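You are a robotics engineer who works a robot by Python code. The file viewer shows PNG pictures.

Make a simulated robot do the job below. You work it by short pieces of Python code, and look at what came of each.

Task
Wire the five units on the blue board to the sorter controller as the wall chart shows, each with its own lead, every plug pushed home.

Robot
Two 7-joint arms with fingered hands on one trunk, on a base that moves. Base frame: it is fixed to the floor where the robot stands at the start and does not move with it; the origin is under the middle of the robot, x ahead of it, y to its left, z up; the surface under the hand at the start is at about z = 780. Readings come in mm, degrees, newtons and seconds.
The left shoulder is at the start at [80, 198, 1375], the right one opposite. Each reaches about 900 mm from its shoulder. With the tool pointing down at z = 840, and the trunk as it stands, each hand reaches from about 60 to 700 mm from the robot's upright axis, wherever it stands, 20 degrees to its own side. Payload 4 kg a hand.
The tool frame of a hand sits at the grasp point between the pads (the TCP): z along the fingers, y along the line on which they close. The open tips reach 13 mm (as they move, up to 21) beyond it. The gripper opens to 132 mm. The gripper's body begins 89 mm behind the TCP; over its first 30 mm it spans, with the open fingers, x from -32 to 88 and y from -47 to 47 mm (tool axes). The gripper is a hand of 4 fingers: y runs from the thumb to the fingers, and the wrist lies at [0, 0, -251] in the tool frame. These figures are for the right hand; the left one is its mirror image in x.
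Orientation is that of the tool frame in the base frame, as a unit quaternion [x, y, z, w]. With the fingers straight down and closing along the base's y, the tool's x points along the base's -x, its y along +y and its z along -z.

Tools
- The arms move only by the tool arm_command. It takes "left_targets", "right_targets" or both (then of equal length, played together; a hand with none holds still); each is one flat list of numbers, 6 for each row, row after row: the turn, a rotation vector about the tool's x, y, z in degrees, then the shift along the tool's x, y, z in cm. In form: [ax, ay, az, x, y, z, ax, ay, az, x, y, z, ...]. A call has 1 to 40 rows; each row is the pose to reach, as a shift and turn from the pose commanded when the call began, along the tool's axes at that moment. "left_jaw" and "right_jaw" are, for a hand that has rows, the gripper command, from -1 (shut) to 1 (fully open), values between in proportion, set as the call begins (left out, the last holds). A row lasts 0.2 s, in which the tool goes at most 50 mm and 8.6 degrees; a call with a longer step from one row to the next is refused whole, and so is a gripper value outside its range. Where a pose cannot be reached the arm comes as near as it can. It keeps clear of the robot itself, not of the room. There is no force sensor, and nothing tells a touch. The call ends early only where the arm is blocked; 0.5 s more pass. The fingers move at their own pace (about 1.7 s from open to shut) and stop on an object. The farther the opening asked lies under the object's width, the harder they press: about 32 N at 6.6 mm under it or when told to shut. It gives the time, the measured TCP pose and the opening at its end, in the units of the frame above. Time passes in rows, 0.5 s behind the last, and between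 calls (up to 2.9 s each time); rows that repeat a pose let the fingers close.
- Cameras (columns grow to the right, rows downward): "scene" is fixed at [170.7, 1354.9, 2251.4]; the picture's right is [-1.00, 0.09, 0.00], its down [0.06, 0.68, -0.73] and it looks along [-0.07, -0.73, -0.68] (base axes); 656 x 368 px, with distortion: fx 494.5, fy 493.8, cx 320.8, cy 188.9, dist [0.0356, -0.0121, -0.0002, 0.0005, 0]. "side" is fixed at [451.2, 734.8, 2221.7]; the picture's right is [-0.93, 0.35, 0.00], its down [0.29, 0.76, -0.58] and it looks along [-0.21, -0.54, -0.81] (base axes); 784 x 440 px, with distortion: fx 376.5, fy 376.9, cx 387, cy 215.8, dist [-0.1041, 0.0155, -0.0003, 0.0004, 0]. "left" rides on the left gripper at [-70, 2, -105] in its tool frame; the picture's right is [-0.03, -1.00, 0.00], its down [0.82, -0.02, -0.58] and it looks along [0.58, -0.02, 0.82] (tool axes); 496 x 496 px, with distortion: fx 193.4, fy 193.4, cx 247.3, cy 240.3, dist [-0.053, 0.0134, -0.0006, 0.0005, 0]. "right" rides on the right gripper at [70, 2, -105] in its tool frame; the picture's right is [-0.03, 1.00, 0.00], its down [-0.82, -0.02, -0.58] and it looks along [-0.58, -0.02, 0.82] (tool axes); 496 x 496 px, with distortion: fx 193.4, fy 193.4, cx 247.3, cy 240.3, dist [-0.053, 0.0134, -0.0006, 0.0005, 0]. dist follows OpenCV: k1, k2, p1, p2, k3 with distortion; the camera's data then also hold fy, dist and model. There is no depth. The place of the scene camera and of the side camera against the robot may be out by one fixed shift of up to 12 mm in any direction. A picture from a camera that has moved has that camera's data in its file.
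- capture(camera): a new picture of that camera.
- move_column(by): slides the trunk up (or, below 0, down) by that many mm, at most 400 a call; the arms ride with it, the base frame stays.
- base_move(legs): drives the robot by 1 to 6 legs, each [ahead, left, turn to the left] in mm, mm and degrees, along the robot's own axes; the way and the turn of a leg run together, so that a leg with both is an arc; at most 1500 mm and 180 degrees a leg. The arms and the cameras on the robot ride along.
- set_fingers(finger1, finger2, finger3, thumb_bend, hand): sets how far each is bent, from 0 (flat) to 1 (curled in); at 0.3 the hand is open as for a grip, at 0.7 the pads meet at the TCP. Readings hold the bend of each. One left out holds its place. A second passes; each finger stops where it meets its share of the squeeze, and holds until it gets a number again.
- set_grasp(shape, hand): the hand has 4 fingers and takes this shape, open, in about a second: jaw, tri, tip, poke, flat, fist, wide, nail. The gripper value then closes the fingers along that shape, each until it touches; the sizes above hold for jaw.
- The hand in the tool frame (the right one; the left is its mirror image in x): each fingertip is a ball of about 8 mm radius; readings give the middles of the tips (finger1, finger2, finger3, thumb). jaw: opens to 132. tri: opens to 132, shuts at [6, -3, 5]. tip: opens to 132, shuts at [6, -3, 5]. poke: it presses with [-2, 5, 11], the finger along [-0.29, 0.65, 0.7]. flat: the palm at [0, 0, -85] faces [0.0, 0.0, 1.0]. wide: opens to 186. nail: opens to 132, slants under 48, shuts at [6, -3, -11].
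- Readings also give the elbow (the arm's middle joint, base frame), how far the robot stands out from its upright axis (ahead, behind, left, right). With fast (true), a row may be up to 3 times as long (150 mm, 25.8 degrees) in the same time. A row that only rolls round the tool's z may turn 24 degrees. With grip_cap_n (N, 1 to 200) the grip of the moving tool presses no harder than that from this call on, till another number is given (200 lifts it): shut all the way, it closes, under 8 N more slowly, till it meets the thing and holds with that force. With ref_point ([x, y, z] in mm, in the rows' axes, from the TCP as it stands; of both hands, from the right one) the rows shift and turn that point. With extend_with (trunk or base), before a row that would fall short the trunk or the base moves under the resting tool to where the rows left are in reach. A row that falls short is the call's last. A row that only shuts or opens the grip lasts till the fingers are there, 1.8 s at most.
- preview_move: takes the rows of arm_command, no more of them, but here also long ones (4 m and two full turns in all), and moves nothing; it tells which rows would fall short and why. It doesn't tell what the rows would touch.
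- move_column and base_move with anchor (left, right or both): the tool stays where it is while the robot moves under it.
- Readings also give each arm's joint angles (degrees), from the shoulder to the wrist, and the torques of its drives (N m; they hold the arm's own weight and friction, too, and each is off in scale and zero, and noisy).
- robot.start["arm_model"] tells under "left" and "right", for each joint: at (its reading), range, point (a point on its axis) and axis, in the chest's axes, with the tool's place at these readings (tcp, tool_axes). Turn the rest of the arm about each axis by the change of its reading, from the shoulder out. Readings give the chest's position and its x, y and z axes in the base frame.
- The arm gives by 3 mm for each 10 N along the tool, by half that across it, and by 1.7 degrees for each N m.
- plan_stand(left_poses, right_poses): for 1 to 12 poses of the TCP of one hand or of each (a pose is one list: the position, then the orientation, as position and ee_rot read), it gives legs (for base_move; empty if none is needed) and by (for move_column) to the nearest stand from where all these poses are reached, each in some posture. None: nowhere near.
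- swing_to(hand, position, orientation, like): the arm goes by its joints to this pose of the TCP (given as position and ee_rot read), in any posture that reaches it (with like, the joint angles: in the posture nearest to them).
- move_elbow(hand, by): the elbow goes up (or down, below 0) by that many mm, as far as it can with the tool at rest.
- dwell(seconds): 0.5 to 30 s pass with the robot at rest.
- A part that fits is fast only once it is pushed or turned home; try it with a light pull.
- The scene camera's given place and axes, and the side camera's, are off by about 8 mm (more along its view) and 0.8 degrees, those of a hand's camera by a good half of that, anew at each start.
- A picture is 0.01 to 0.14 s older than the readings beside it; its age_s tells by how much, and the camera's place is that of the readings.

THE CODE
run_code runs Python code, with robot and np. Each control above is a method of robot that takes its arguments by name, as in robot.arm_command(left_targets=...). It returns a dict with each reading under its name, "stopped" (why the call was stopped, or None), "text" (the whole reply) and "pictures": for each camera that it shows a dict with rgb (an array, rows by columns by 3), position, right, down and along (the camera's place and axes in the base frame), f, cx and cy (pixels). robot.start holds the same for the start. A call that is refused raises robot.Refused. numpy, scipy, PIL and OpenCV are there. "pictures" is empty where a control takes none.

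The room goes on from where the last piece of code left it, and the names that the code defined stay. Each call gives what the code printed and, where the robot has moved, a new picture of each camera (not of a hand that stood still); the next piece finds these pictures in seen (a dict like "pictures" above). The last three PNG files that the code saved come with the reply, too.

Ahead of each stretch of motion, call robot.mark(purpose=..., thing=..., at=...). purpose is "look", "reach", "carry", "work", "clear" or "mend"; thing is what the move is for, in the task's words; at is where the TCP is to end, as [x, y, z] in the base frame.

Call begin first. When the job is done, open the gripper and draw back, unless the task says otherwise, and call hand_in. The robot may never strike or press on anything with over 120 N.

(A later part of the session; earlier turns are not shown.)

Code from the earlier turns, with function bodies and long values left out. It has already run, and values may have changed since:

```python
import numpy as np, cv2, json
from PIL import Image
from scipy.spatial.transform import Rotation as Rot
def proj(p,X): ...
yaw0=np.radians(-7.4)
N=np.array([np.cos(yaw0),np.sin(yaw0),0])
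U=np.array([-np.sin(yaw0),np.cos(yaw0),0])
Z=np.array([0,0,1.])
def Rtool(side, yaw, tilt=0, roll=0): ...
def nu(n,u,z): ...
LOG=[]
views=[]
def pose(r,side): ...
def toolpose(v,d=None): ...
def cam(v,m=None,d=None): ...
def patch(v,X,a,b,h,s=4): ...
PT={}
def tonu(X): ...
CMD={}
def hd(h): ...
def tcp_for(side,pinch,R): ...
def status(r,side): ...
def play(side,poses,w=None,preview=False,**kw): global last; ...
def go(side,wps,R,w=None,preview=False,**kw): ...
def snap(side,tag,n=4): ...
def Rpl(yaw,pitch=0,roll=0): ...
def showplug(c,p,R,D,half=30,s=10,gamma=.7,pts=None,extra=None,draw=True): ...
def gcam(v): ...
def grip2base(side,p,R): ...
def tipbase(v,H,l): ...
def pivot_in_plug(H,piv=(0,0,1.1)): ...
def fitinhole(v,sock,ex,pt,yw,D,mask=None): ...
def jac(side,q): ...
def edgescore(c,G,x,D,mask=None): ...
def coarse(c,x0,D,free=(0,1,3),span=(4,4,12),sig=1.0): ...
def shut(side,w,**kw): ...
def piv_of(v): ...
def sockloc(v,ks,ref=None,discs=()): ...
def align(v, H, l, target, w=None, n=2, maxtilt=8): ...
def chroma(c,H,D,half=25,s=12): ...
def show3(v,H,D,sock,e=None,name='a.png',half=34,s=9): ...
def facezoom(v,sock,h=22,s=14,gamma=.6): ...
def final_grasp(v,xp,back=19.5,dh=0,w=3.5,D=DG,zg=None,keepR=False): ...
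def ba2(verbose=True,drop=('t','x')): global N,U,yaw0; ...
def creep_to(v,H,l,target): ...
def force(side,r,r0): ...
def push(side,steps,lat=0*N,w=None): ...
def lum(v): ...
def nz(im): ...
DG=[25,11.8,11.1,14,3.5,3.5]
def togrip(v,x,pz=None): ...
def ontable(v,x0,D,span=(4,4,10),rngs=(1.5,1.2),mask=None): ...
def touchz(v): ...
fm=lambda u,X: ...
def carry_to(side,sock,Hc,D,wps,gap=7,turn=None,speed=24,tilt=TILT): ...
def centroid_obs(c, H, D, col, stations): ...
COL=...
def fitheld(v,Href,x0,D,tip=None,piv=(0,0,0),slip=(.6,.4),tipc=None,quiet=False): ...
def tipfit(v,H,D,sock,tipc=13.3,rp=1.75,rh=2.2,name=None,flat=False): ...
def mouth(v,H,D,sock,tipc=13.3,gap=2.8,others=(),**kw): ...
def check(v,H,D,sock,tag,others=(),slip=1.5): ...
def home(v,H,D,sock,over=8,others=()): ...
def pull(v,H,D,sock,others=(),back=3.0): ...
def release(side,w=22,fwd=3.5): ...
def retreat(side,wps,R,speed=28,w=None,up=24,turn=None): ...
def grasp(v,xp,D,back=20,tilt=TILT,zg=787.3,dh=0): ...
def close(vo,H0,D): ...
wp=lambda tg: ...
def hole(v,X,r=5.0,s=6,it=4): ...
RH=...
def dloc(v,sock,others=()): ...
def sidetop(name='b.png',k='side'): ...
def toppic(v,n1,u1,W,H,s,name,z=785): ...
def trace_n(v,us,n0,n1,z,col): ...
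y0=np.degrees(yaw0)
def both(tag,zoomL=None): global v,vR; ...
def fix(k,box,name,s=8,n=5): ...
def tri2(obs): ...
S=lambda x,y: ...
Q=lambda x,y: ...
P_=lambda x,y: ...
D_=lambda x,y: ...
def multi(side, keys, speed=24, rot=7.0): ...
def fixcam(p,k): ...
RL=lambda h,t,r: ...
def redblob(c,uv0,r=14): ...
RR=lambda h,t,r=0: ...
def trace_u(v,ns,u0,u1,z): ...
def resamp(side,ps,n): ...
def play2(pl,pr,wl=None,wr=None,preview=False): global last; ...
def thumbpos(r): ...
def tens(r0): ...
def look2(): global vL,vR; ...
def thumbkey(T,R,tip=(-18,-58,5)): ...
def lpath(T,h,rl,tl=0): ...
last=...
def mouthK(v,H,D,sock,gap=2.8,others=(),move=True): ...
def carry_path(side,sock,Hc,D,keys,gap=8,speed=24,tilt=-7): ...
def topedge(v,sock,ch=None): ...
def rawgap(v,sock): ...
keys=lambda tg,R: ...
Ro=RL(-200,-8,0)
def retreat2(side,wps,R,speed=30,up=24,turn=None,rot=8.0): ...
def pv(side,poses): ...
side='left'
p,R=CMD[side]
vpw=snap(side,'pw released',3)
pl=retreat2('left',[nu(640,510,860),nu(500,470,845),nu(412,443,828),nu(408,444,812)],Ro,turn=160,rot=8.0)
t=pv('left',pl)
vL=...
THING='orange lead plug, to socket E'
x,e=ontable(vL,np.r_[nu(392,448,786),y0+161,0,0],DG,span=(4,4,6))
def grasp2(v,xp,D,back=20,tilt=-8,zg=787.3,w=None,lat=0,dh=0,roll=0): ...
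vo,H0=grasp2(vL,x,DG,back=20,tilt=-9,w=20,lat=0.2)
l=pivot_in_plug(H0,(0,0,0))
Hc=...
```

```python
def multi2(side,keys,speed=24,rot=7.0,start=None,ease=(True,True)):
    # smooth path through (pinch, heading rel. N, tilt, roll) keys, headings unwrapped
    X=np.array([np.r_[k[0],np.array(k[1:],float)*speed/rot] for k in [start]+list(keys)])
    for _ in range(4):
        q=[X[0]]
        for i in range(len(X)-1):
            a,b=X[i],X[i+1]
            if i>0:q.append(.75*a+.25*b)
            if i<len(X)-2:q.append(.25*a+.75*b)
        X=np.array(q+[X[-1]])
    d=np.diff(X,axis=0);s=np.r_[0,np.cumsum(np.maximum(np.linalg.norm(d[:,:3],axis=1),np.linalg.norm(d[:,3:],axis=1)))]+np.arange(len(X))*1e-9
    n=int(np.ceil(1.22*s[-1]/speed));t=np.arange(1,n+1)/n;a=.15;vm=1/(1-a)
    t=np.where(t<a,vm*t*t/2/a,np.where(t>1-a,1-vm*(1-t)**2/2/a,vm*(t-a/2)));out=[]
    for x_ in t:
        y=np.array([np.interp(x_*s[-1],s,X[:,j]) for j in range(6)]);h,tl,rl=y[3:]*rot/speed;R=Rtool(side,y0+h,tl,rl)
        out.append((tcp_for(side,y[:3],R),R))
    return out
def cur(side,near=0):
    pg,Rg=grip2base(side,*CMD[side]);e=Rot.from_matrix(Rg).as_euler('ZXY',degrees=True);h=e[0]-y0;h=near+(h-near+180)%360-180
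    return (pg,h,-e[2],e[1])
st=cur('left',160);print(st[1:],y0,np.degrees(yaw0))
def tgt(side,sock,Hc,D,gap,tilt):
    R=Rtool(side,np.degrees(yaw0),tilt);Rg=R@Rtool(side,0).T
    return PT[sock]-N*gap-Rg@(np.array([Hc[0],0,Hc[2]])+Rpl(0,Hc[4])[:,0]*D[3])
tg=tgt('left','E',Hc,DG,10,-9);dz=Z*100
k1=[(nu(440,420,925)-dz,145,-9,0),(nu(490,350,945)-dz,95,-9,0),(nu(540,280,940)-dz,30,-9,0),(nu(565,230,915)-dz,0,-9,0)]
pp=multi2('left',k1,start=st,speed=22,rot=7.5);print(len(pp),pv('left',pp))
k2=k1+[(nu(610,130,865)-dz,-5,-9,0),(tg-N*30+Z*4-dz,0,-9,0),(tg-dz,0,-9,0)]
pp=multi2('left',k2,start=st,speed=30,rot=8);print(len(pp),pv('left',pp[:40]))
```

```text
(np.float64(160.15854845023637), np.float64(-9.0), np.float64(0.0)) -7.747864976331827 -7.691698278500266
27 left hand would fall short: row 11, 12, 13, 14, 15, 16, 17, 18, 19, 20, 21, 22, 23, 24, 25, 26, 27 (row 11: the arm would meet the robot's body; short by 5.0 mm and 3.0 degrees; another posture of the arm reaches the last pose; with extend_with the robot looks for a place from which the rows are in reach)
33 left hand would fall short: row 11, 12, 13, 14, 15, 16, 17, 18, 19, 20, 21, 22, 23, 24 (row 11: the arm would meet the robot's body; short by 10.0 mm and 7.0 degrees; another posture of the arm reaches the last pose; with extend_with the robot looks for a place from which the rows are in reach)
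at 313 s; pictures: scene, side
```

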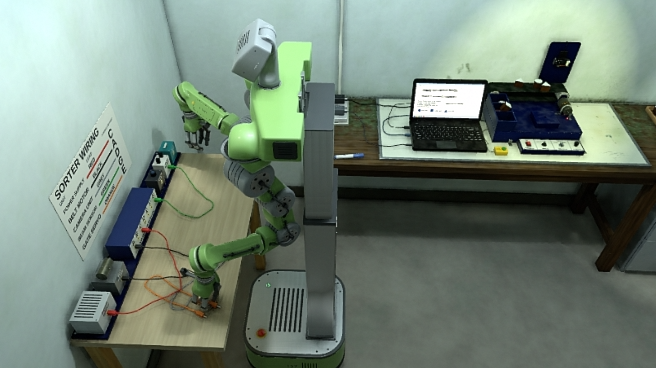

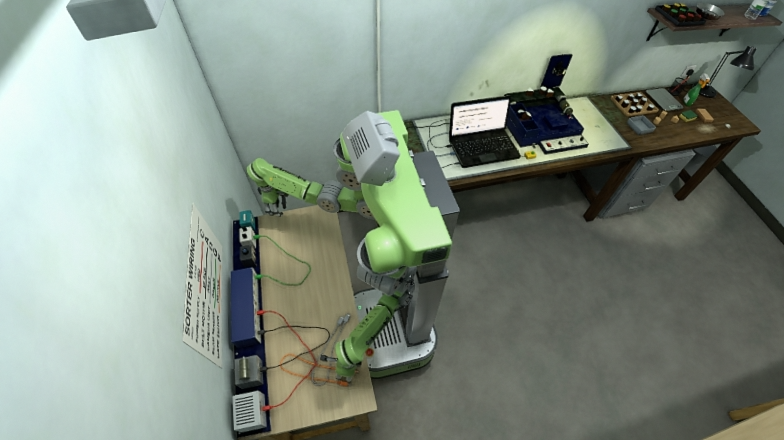

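```python
for dzz,k1 in [(140,[(nu(445,420,930),145,-9,0),(nu(495,355,935),95,-9,0),(nu(540,285,930),30,-9,0),(nu(565,230,910),0,-9,0)]),
               (140,[(nu(460,430,930),145,-9,0),(nu(520,370,935),95,-9,0),(nu(555,290,930),30,-9,0),(nu(575,230,910),0,-9,0)]),
               (160,[(nu(445,420,945),145,-9,0),(nu(495,355,940),95,-9,0),(nu(540,285,930),30,-9,0),(nu(565,230,910),0,-9,0)])]:
    dz=Z*dzz
    k2=[(k[0]-dz,)+k[1:] for k in k1+[(nu(610,130,865),-5,-9,0),(tg-N*30+Z*4,0,-9,0),(tg+N*30,0,-9,0)]]
    pp=multi2('left',k2,start=st,speed=30,rot=8);print(dzz,len(pp),pv('left',pp[:40]))
print(last['chest position'],tonu(np.array(last['left_elbow'])) if 'left_elbow' in last else [k for k in last if 'elb' in k])
```

```text
140 34 every row is in reach
140 34 every row is in reach
160 34 every row is in reach
[186.4, 90.0, 1276.5] [178.76940204 243.11435765 955.        ]
at 313 s; pictures: scene, side
```

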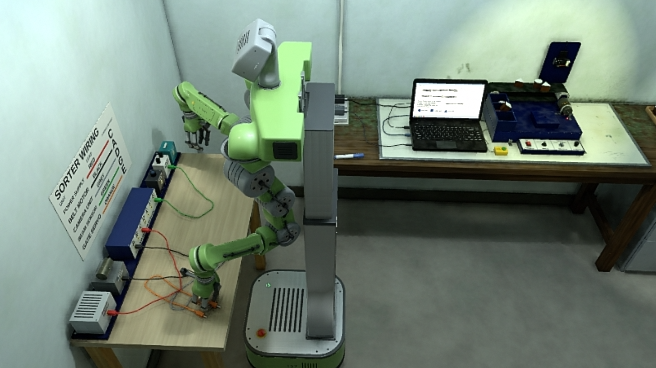

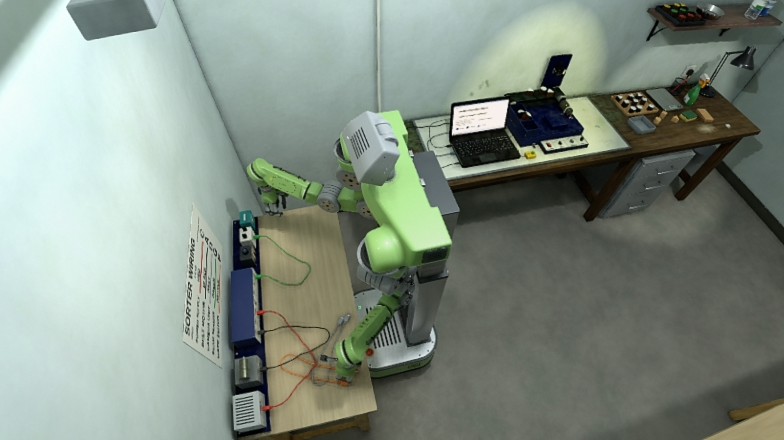

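```python
robot.mark(purpose='carry',thing=THING,at=tcp_for('left',tg,RL(0,-9,0)).tolist())
def column(by):
    global last
    b={s:pose(last,s)[0] for s in ('left','right')}
    r=robot.move_column(by=by);last=r;LOG.append(r)
    d=np.mean([pose(r,s)[0][2]-b[s][2] for s in b]);print('rose',d,r['stopped'],r['text'][:200])
    d=by if abs(d-by)<4 else d
    for s in b: CMD[s]=(CMD[s][0]+Z*d,CMD[s][1]);status(r,s)
column(135)
v=snap('left','lifted',3)
H,e=fitheld(v,Hc,Hc,DG,slip=(1.0,.4))
fix('scene',(130,235,250,335),'a.png',s=9,n=4)
```

```text
rose 134.70000000000005 None clock: 315.0
left_position: [481.6, 375.1, 929.7]
left_ee_rot: [0.238, 0.968, -0.017, 0.074]
left_gripper_width: 3.5
left_shape: jaw
left_bend: [0.72, 0.69, 0.69, 0.72]
left_fingertips: [[-17.5, 5.1, 
t=315.0 stop=None left pinch nu=[411.05 442.01 922.03] head=152.36 zax=[ 0.1432 -0.0495 -0.9885] w=3.5 meas-cmd=[-0.48 -0.13 -0.35] rot=[ 0.22  0.23 -0.03]
  tips [[-17.5, 5.1, 4.0], [18.0, 11.0, 4.1], [17.9, -11.3, 3.5], [-17.1, -4.2, 3.8]] bend [0.72, 0.69, 0.69, 0.72]
  q [44.0, -28.1, 9.2, 132.2, 133.8, 140.8, 154.1] tau [-0.7, 0.54, 5.43, 6.25, -0.04, 0.24, 0.0] chest z 1408.1
t=315.0 stop=None right pinch nu=[ 609.79 -288.79 1017.74] head=-32.55 zax=[-0.0791  0.0382 -0.9961] w=20.8 meas-cmd=[-0.18  1.27 -2.25] rot=[0.09 0.   0.19]
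  tips [[17.9, 18.9, 5.3], [-18.5, 18.8, 4.7], [-17.4, -17.9, 5.2], [18.8, -17.5, 5.4]] bend [0.64, 0.63, 0.63, 0.64]
  q [30.6, -18.5, 84.7, 41.9, 118.7, 148.9, 23.6] tau [-1.0, 9.39, 12.77, 6.53, -0.23, -0.03, 0.05] chest z 1408.1
held [19.04  0.06  2.25  0.61 10.79 -0.38] pivot [-19.12   0.14   1.35] was [-19.11   0.07   1.36] W 12.4 nco 5 sd [0.32 0.14 0.37 0.32 0.97 0.95]
at 316 s; pictures: scene, right, left, side, a.png
```

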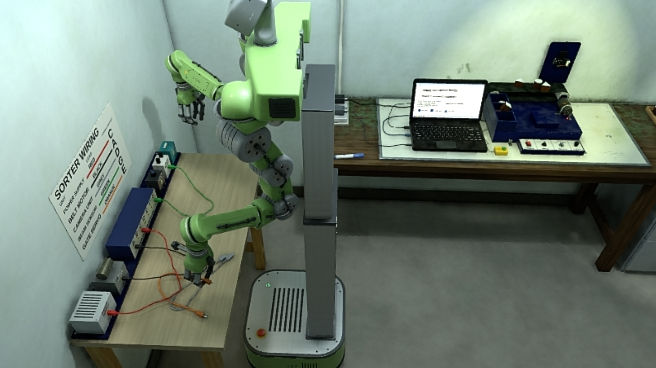

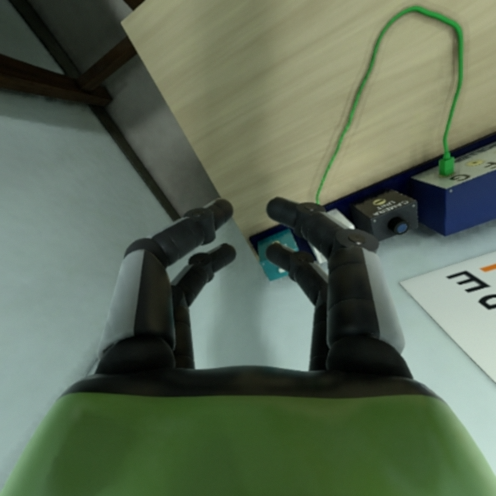

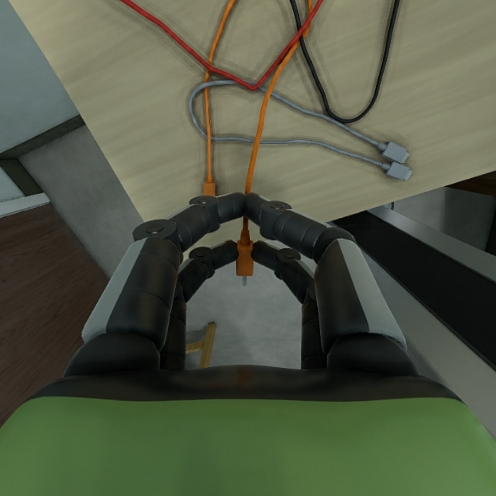

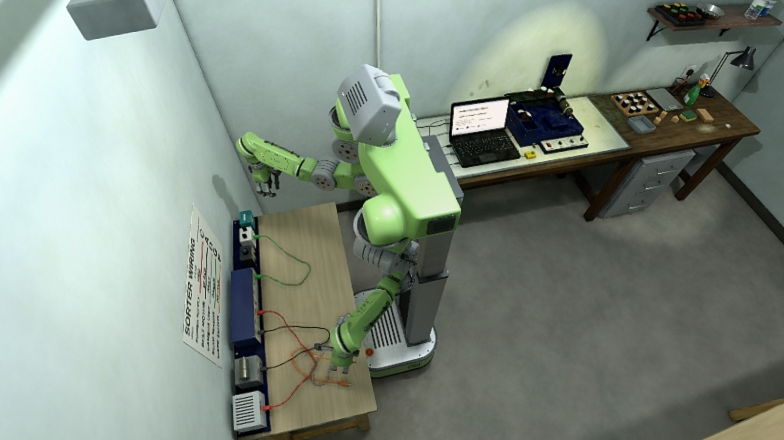

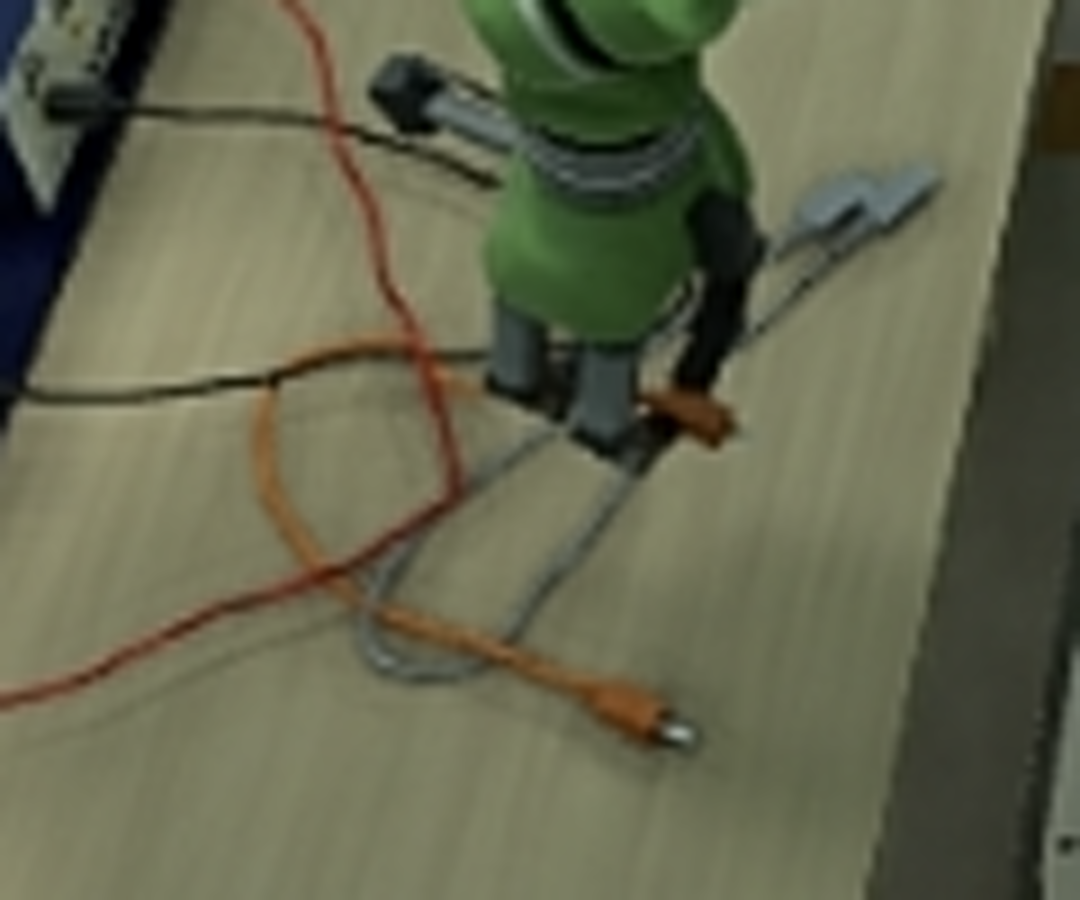

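```python
vlift=v
st=cur('left',160)
k1=[(nu(445,415,928),145,-9,0),(nu(490,345,935),95,-9,0),(nu(530,270,928),30,-9,0),(nu(555,215,905),0,-9,0)]
pp=multi2('left',k1,start=st,speed=22,rot=7.8);t=pv('left',pp);print(len(pp),t)
if 'every row' in t:
    play('left',pp)
    v=snap('left','turned',3)
    H,e=fitheld(v,Hc,Hc,DG,slip=(1.0,.4))
    fix('scene',(130,215,250,335),'a.png',s=8,n=4)
    sidetop('b.png')
```

```text
26 every row is in reach
t=321.7 stop=None left pinch nu=[553.7  215.07 903.78] head=-8.05 zax=[-0.16    0.0017 -0.9871] w=3.5 meas-cmd=[-1.27  0.16 -1.15] rot=[ 0.04  0.21 -0.31]
  tips [[-17.5, 5.1, 4.0], [18.0, 11.0, 4.1], [17.9, -11.3, 3.5], [-17.1, -4.2, 3.8]] bend [0.72, 0.69, 0.69, 0.72]
  q [-17.0, -20.8, 42.0, 84.4, 119.5, 151.8, 44.0] tau [-0.2, 6.19, 9.53, 6.23, 0.04, 0.16, 0.07] chest z 1414.3
held [19.96  0.16  0.76  0.47  5.77 -0.82] pivot [-19.94  -0.02   1.25] was [-19.11   0.07   1.36] W 13.2 nco 5 sd [0.32 0.13 0.34 0.31 0.66 0.93]
at 322 s; pictures: scene, left, side, a.png, b.png
```

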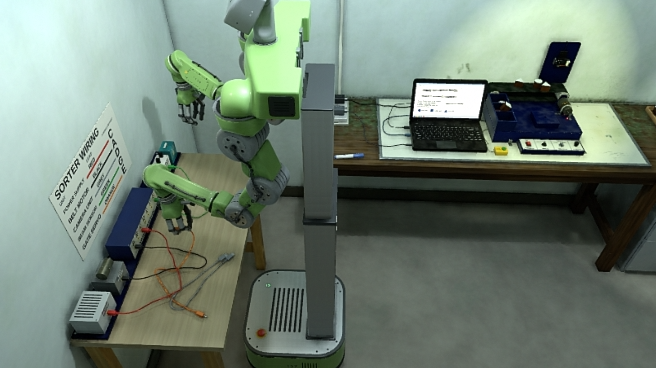

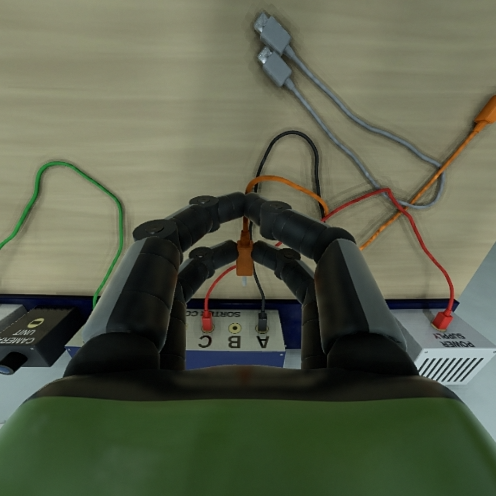

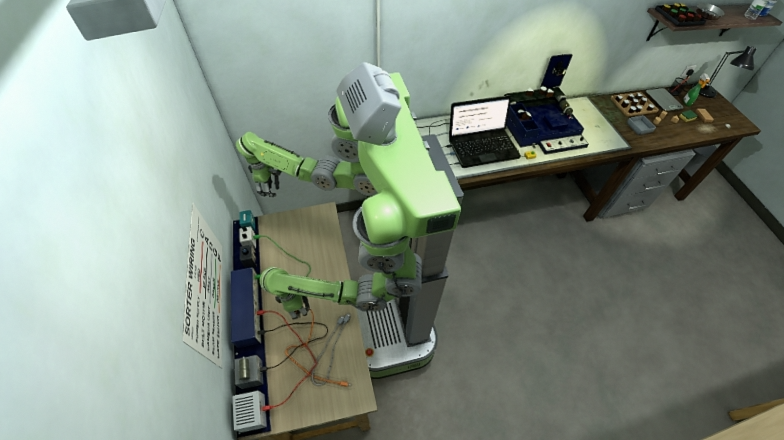

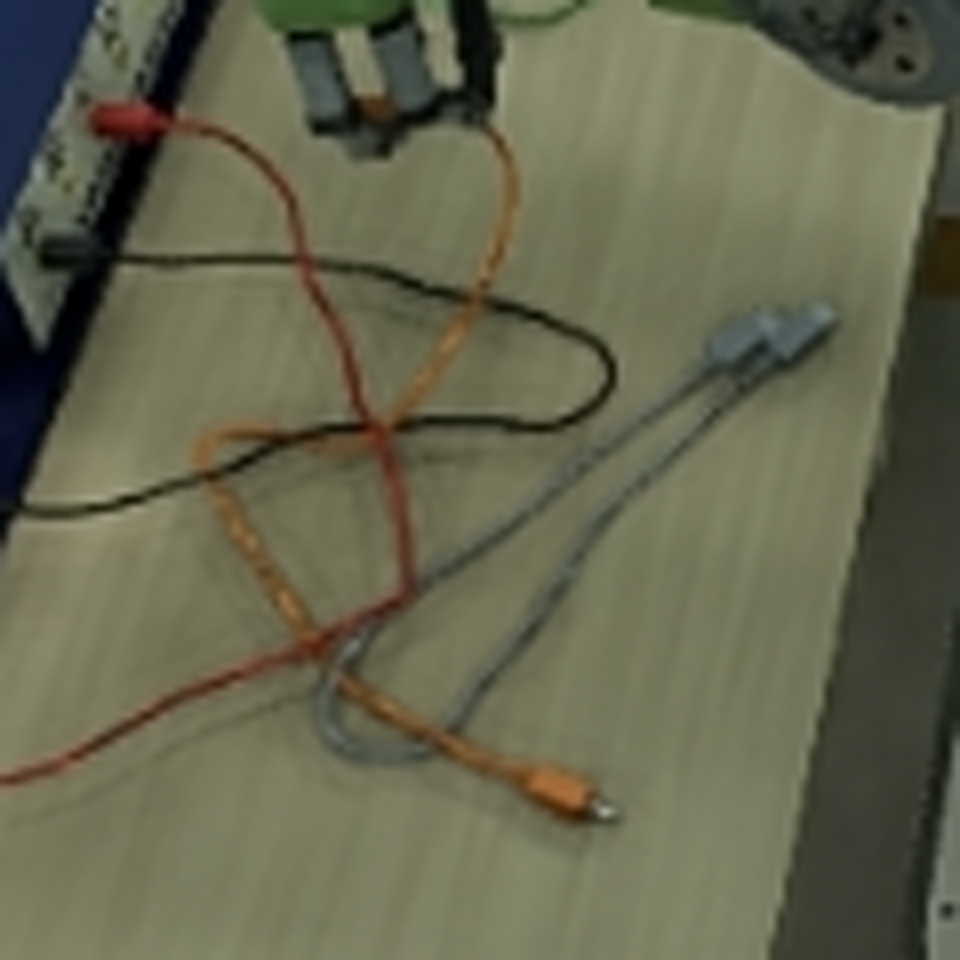

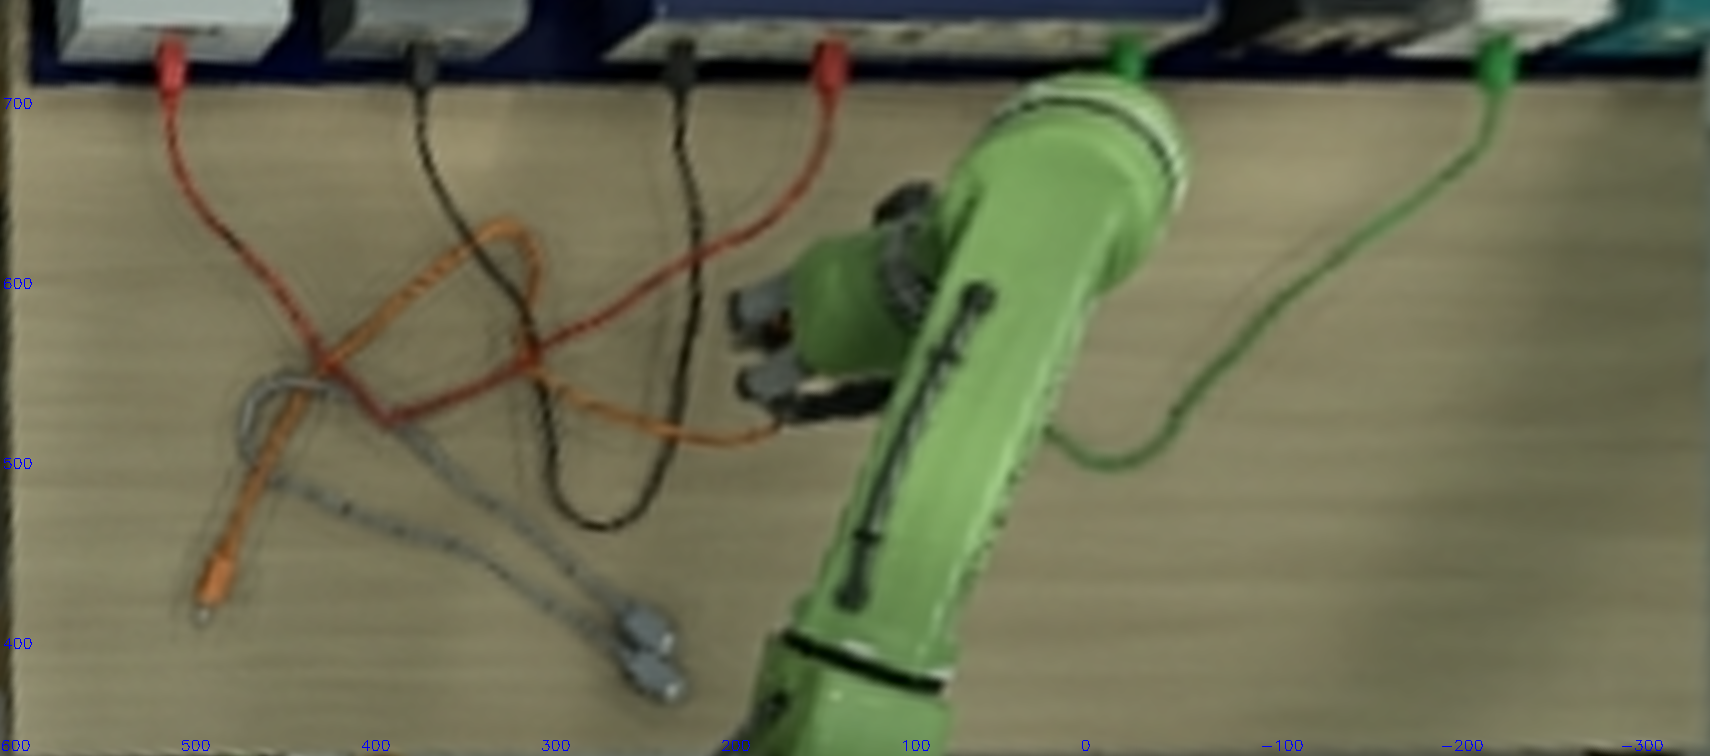

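```python
vturn=v
Hc2=H.copy();tg=tgt('left','E',Hc2,DG,8,-8);st=cur('left',0)
pp=multi2('left',[(nu(590,130,872),0,-8,0),(tg-N*35+Z*5,0,-8,0),(tg,np.degrees(yaw0)-y0,-8,0)],start=st,speed=20);t=pv('left',pp);print(len(pp),t)
if 'every row' in t:
    r0=last
    play('left',pp)
    v=snap('left','E gap',5)
    for k in ('E','F','B','cam'): print(k,(hole(v,PT[k],r=RH[k])-proj(cam(v),PT[k])).round(2))
    dloc(v,'E')
    H,e=fitheld(v,Hc2,Hc2,DG,slip=(1.0,.4))
    print('tip-sock',tonu(tipbase(v,H,13.3)-PT['E']).round(2))
    show3(v,H,DG,'E',e)
```

```text
13 every row is in reach
t=324.8 stop=None left pinch nu=[681.76  82.24 830.96] head=-7.93 zax=[-0.1441  0.0026 -0.9896] w=3.5 meas-cmd=[-1.66  0.55 -0.6 ] rot=[ 0.12  0.29 -0.25]
  tips [[-17.5, 5.1, 4.0], [18.0, 11.0, 4.1], [17.9, -11.3, 3.5], [-17.1, -4.2, 3.8]] bend [0.72, 0.69, 0.69, 0.72]
  q [-27.6, 27.1, 8.0, 50.6, 146.1, 113.8, 79.4] tau [-1.21, 13.91, 10.94, 5.91, -0.11, 0.35, 0.08] chest z 1412.8
E [-0.5  -0.11]
F [-5.33 -1.54]
B [1.27 0.28]
cam [-1.31 -0.43]
loc [0.07 0.26 0.06] {'E': [0.05, 0.02]}
disc r 9.59 n 36
held [19.04 -0.25  2.53 -0.44 11.5  -0.79] pivot [-19.16   0.09   1.31] was [-19.94  -0.02   1.25] W 12.7 nco 5 sd [0.31 0.13 0.38 0.31 0.98 0.96]
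tip-sock [-11.6   -0.27   2.28]
at 325 s; pictures: scene, left, side, a.png
```

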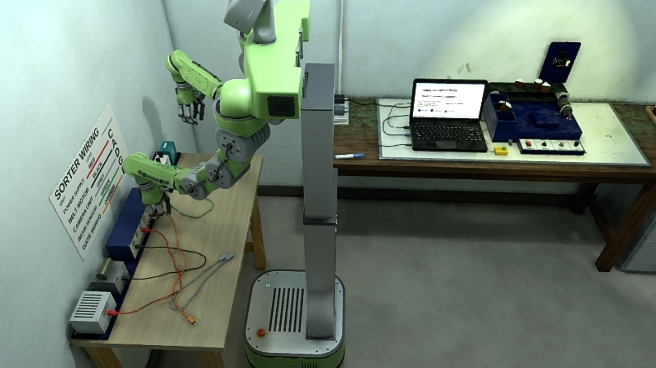

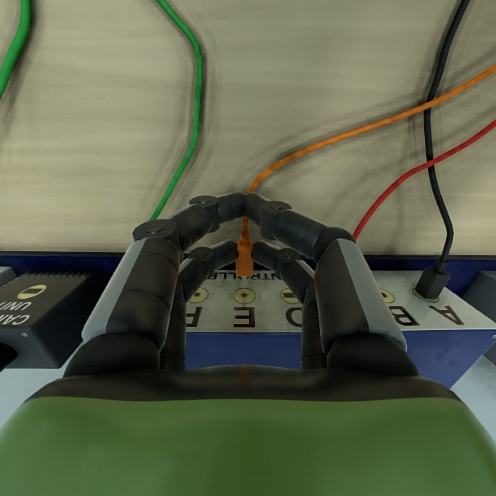

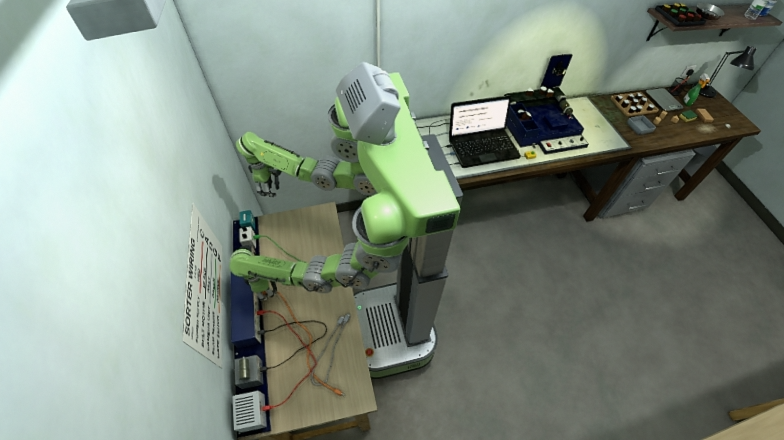

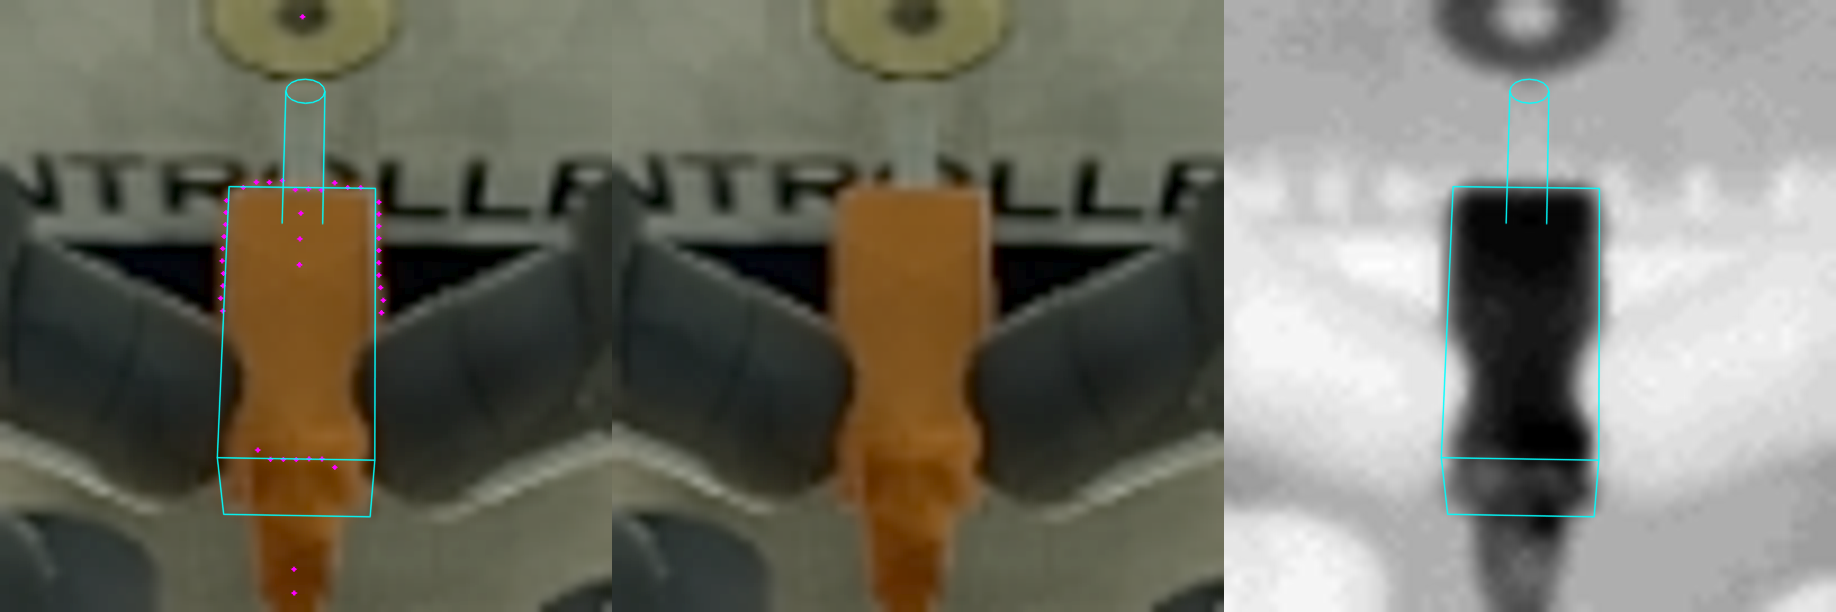

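```python
vE=v
Hm=(H+Hc2)/2;Hm[1]=H[1];Hm[3]=H[3];Hm[5]=0
v,H1=mouth(v,Hm,DG,'E',gap=2.5)
Image.fromarray(facezoom(v,'E',h=20,s=14)).save('b.png')
```

```text
t=325.4 stop=None left pinch nu=[690.62  81.62 830.76] head=-7.93 zax=[-0.1441  0.0026 -0.9896] w=3.5 meas-cmd=[ 0.62 -0.68  0.52] rot=[-0.09 -0.08  0.08]
  tips [[-17.5, 5.1, 4.0], [18.0, 11.0, 4.1], [17.9, -11.3, 3.5], [-17.1, -4.2, 3.8]] bend [0.72, 0.69, 0.69, 0.72]
  q [-27.2, 29.7, 6.6, 48.0, 147.1, 111.9, 79.9] tau [-0.48, 14.34, 11.14, 5.95, -0.12, 0.36, 0.0] chest z 1414.2
loc [-0.75  0.01 -0.6 ] {'E': [0.01, -0.17]}
disc r 9.46 n 36
tipfit px [ 1.98 -1.56 -0.16  0.29  0.65] sd [0.19 0.31] rms 1.43
held [19.76  0.75  0.73  1.63  5.61  5.42] pivot [-19.75  -0.07   1.22] was [-19.53   0.1    1.3 ] W 11.6 nco 5 sd [0.23 0.07 0.22 0.19 0.63 0.74]
tip-sock: rigid [-2.52 -0.48 -0.48] body [-2.86 -0.4   0.66] with tip [-2.41  1.   -2.12] seen-cmd [-0.02 -0.57 -0.5 ]
at 325 s; pictures: scene, left, side, c.png, a.png, b.png
```

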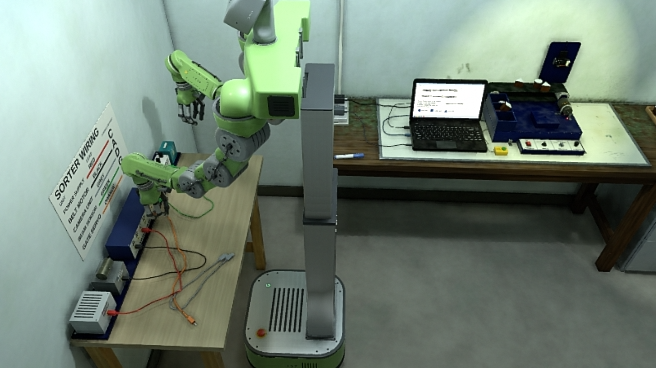

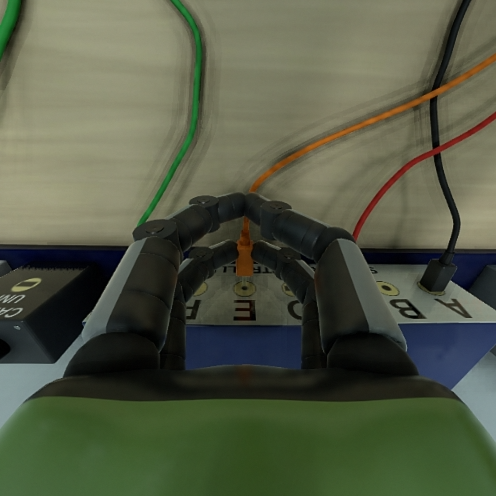

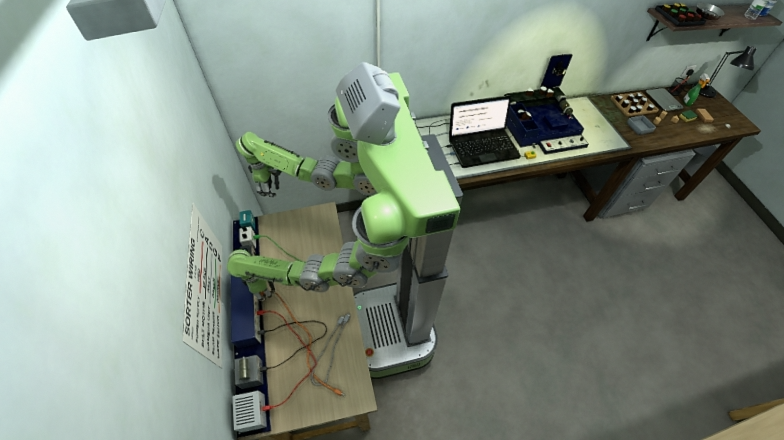

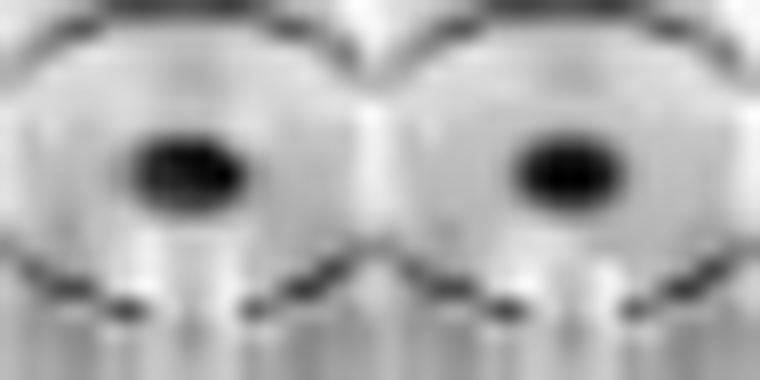

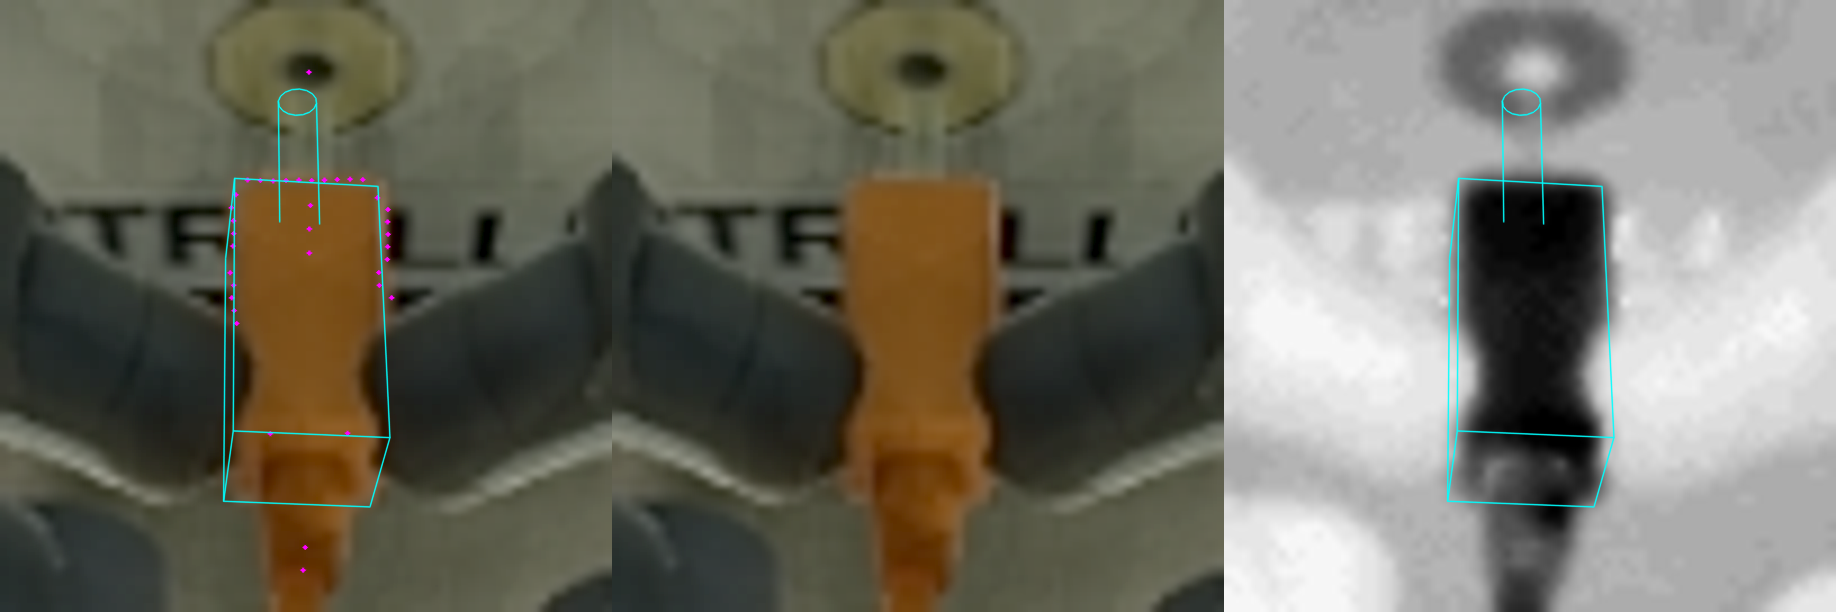

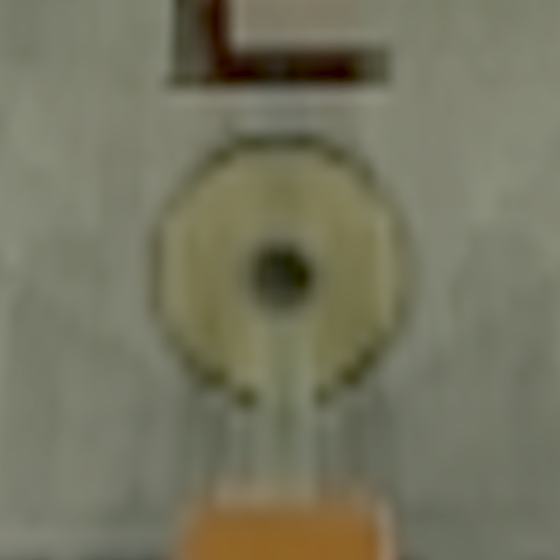

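```python
VV=list(views.values()) if isinstance(views,dict) else views
print([(i,w['side'][0],w['tag']) for i,w in enumerate(VV)][:60])
def lum(v,sock,h=20,s=14):
    A=patch(v,PT[sock],-U,-Z,h,s).astype(float);y=A@[.3,.59,.11];b=(A[...,:2].mean(2)-A[...,2])
    f=lambda a:np.dstack([np.clip((a-np.percentile(a,1))/(np.percentile(a,99.5)-np.percentile(a,1))*255,0,255).astype(np.uint8)]*3)
    return np.vstack([facezoom(v,sock,h,s),f(y),f(b)])
ims=[lum(v,'E',18,10)]
for w in VV:
    if 'mouth' in w['tag'] and (w['tag'].startswith('G') or w['tag'].startswith('beam')): print(w['tag']);ims.append(lum(w,w['tag'].split()[0],18,10))
Image.fromarray(np.hstack(ims[:5])).save('a.png')
```

```text
[(0, 'r', 'start'), (1, 'l', 'start'), (2, 'r', 'base'), (3, 'l', 'base'), (4, 'r', 'low'), (5, 'l', 'low'), (6, 'r', 'over g2'), (7, 'r', 'at g2'), (8, 'r', 'at g2 low'), (9, 'r', 'g2 closed'), (10, 'r', 'g2 pre G'), (11, 'r', 'g2 pre G b'), (12, 'r', 'g2 pre G c'), (13, 'r', 'g2 near G'), (14, 'r', 'g2 near G b'), (15, 'r', 'g2 engaged'), (16, 'r', 'g2 in'), (17, 'r', 'g2 in b'), (18, 'r', 'g2 down'), (19, 'r', 'g2 regrip'), (20, 'r', 'g2 jaw'), (21, 'r', 'g2 pre G 2'), (22, 'r', 'g2 pre G 3'), (23, 'r', 'g2 near G 2'), (24, 'r', 'g2 near G 3'), (25, 'r', 'g2 in 2'), (26, 'r', 'g2 home'), (27, 'r', 'g2 home b'), (28, 'r', 'g2 home c'), (29, 'r', 'g2 pull'), (30, 'r', 'g2 pull b'), (31, 'r', 'g2 released'), (32, 'r', 'behind g1'), (33, 'r', 'open at plug'), (34, 'r', 'g1 closed'), (35, 'r', 'g1 pre'), (36, 'r', 'g1 near'), (37, 'r', 'g1 mouth'), (38, 'r', 'in'), (39, 'r', 'g1 down'), (40, 'r', 'g1 regrip'), (41, 'r', 'g1 closed 2'), (42, 'r', 'g1 pre 2'), (43, 'r', 'beam mouth'), (44, 'r', 'in 2'), (45, 'r', 'home'), (46, 'r', 'pull'), (47, 'r', 'over heap'), (48, 'l', 'over k1'), (49, 'l',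 'open at plug'), (50, 'l', 'closed'), (51, 'l', 'k1 pre'), (52, 'l', 'A mouth'), (53, 'l', 'in'), (54, 'l', 'home'), (55, 'l', 'pull'), (56, 'r', 'parked'), (57, 'l', 'over red cord'), (58, 'l', 'over red'), (59, 'r', 'heap')]
beam mouth
at 325 s; pictures: a.png
```

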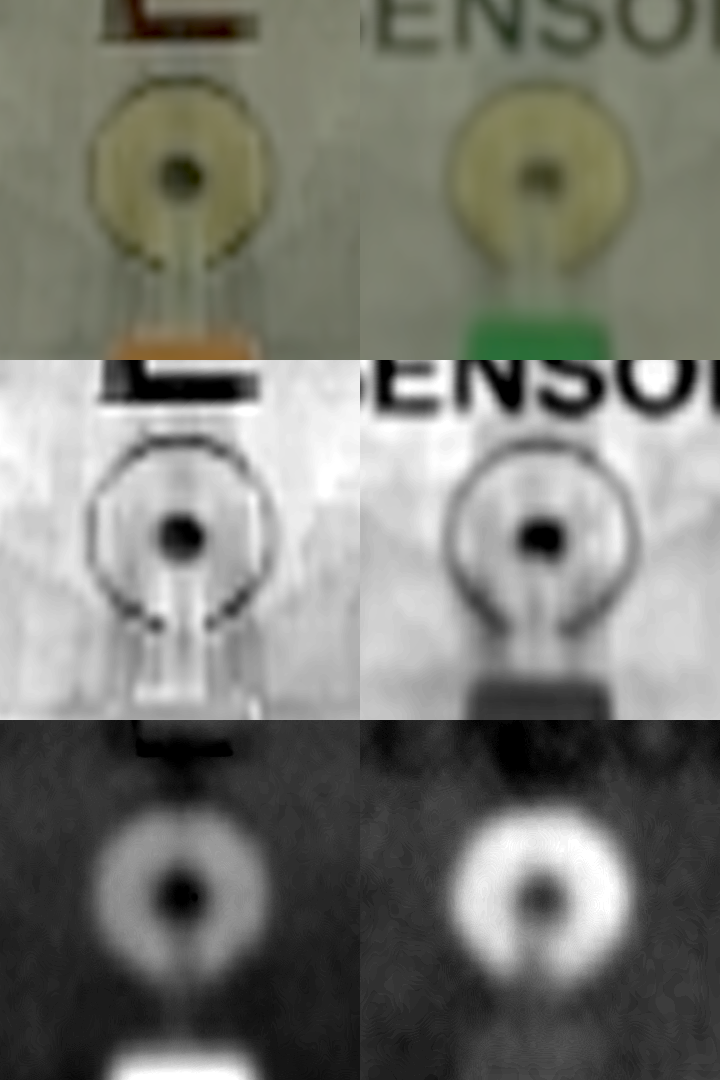

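```python
H1=Hm.copy()
robot.mark(purpose='work',thing='push orange plug into socket E',at=(CMD[side][0]+N*16).tolist())
R0_=last
push(side,(1.2,3.8,6.5),lat=U*0.35+Z*0.4)
v,H2,e=check(v,H1,DG,'E','in')
show3(v,H2,DG,'E',e)
Image.fromarray(lum(v,'E',18,10)).save('b.png')
```

```text
t=326.5 stop=None left pinch nu=[694.17  81.46 830.66] head=-8.04 zax=[-0.1441  0.0028 -0.9896] w=3.5 meas-cmd=[-2.34 -1.15  0.02] rot=[-0.1  -0.08 -0.04]
  tips [[-17.5, 5.1, 4.0], [18.0, 11.0, 4.1], [17.9, -11.3, 3.5], [-17.1, -4.2, 3.8]] bend [0.72, 0.69, 0.69, 0.72]
  q [-26.8, 31.7, 5.5, 46.0, 147.8, 110.5, 80.1] tau [0.5, 15.7, 11.94, 6.55, -0.72, -0.51, 0.05] chest z 1413.4
loc [-0.2   0.82 -0.15] {'E': [0.13, -0.04]}
disc r 9.57 n 35
held [19.72 -0.61  2.68 -1.09 11.43  0.07] pivot [-19.87   0.24   1.29] was [-19.53   0.1    1.3 ] W 12.0 nco 5 sd [0.63 0.14 0.92 0.32 2.89 0.98]
in face-sock [-10.77   0.2    0.78] rigid [-11.14   0.56  -0.21] seen-cmd [-1.85  0.05 -0.56] F [ 3.8  0.5 -1.3] edge -8.2
at 326 s; pictures: scene, left, side, a.png, b.png
```

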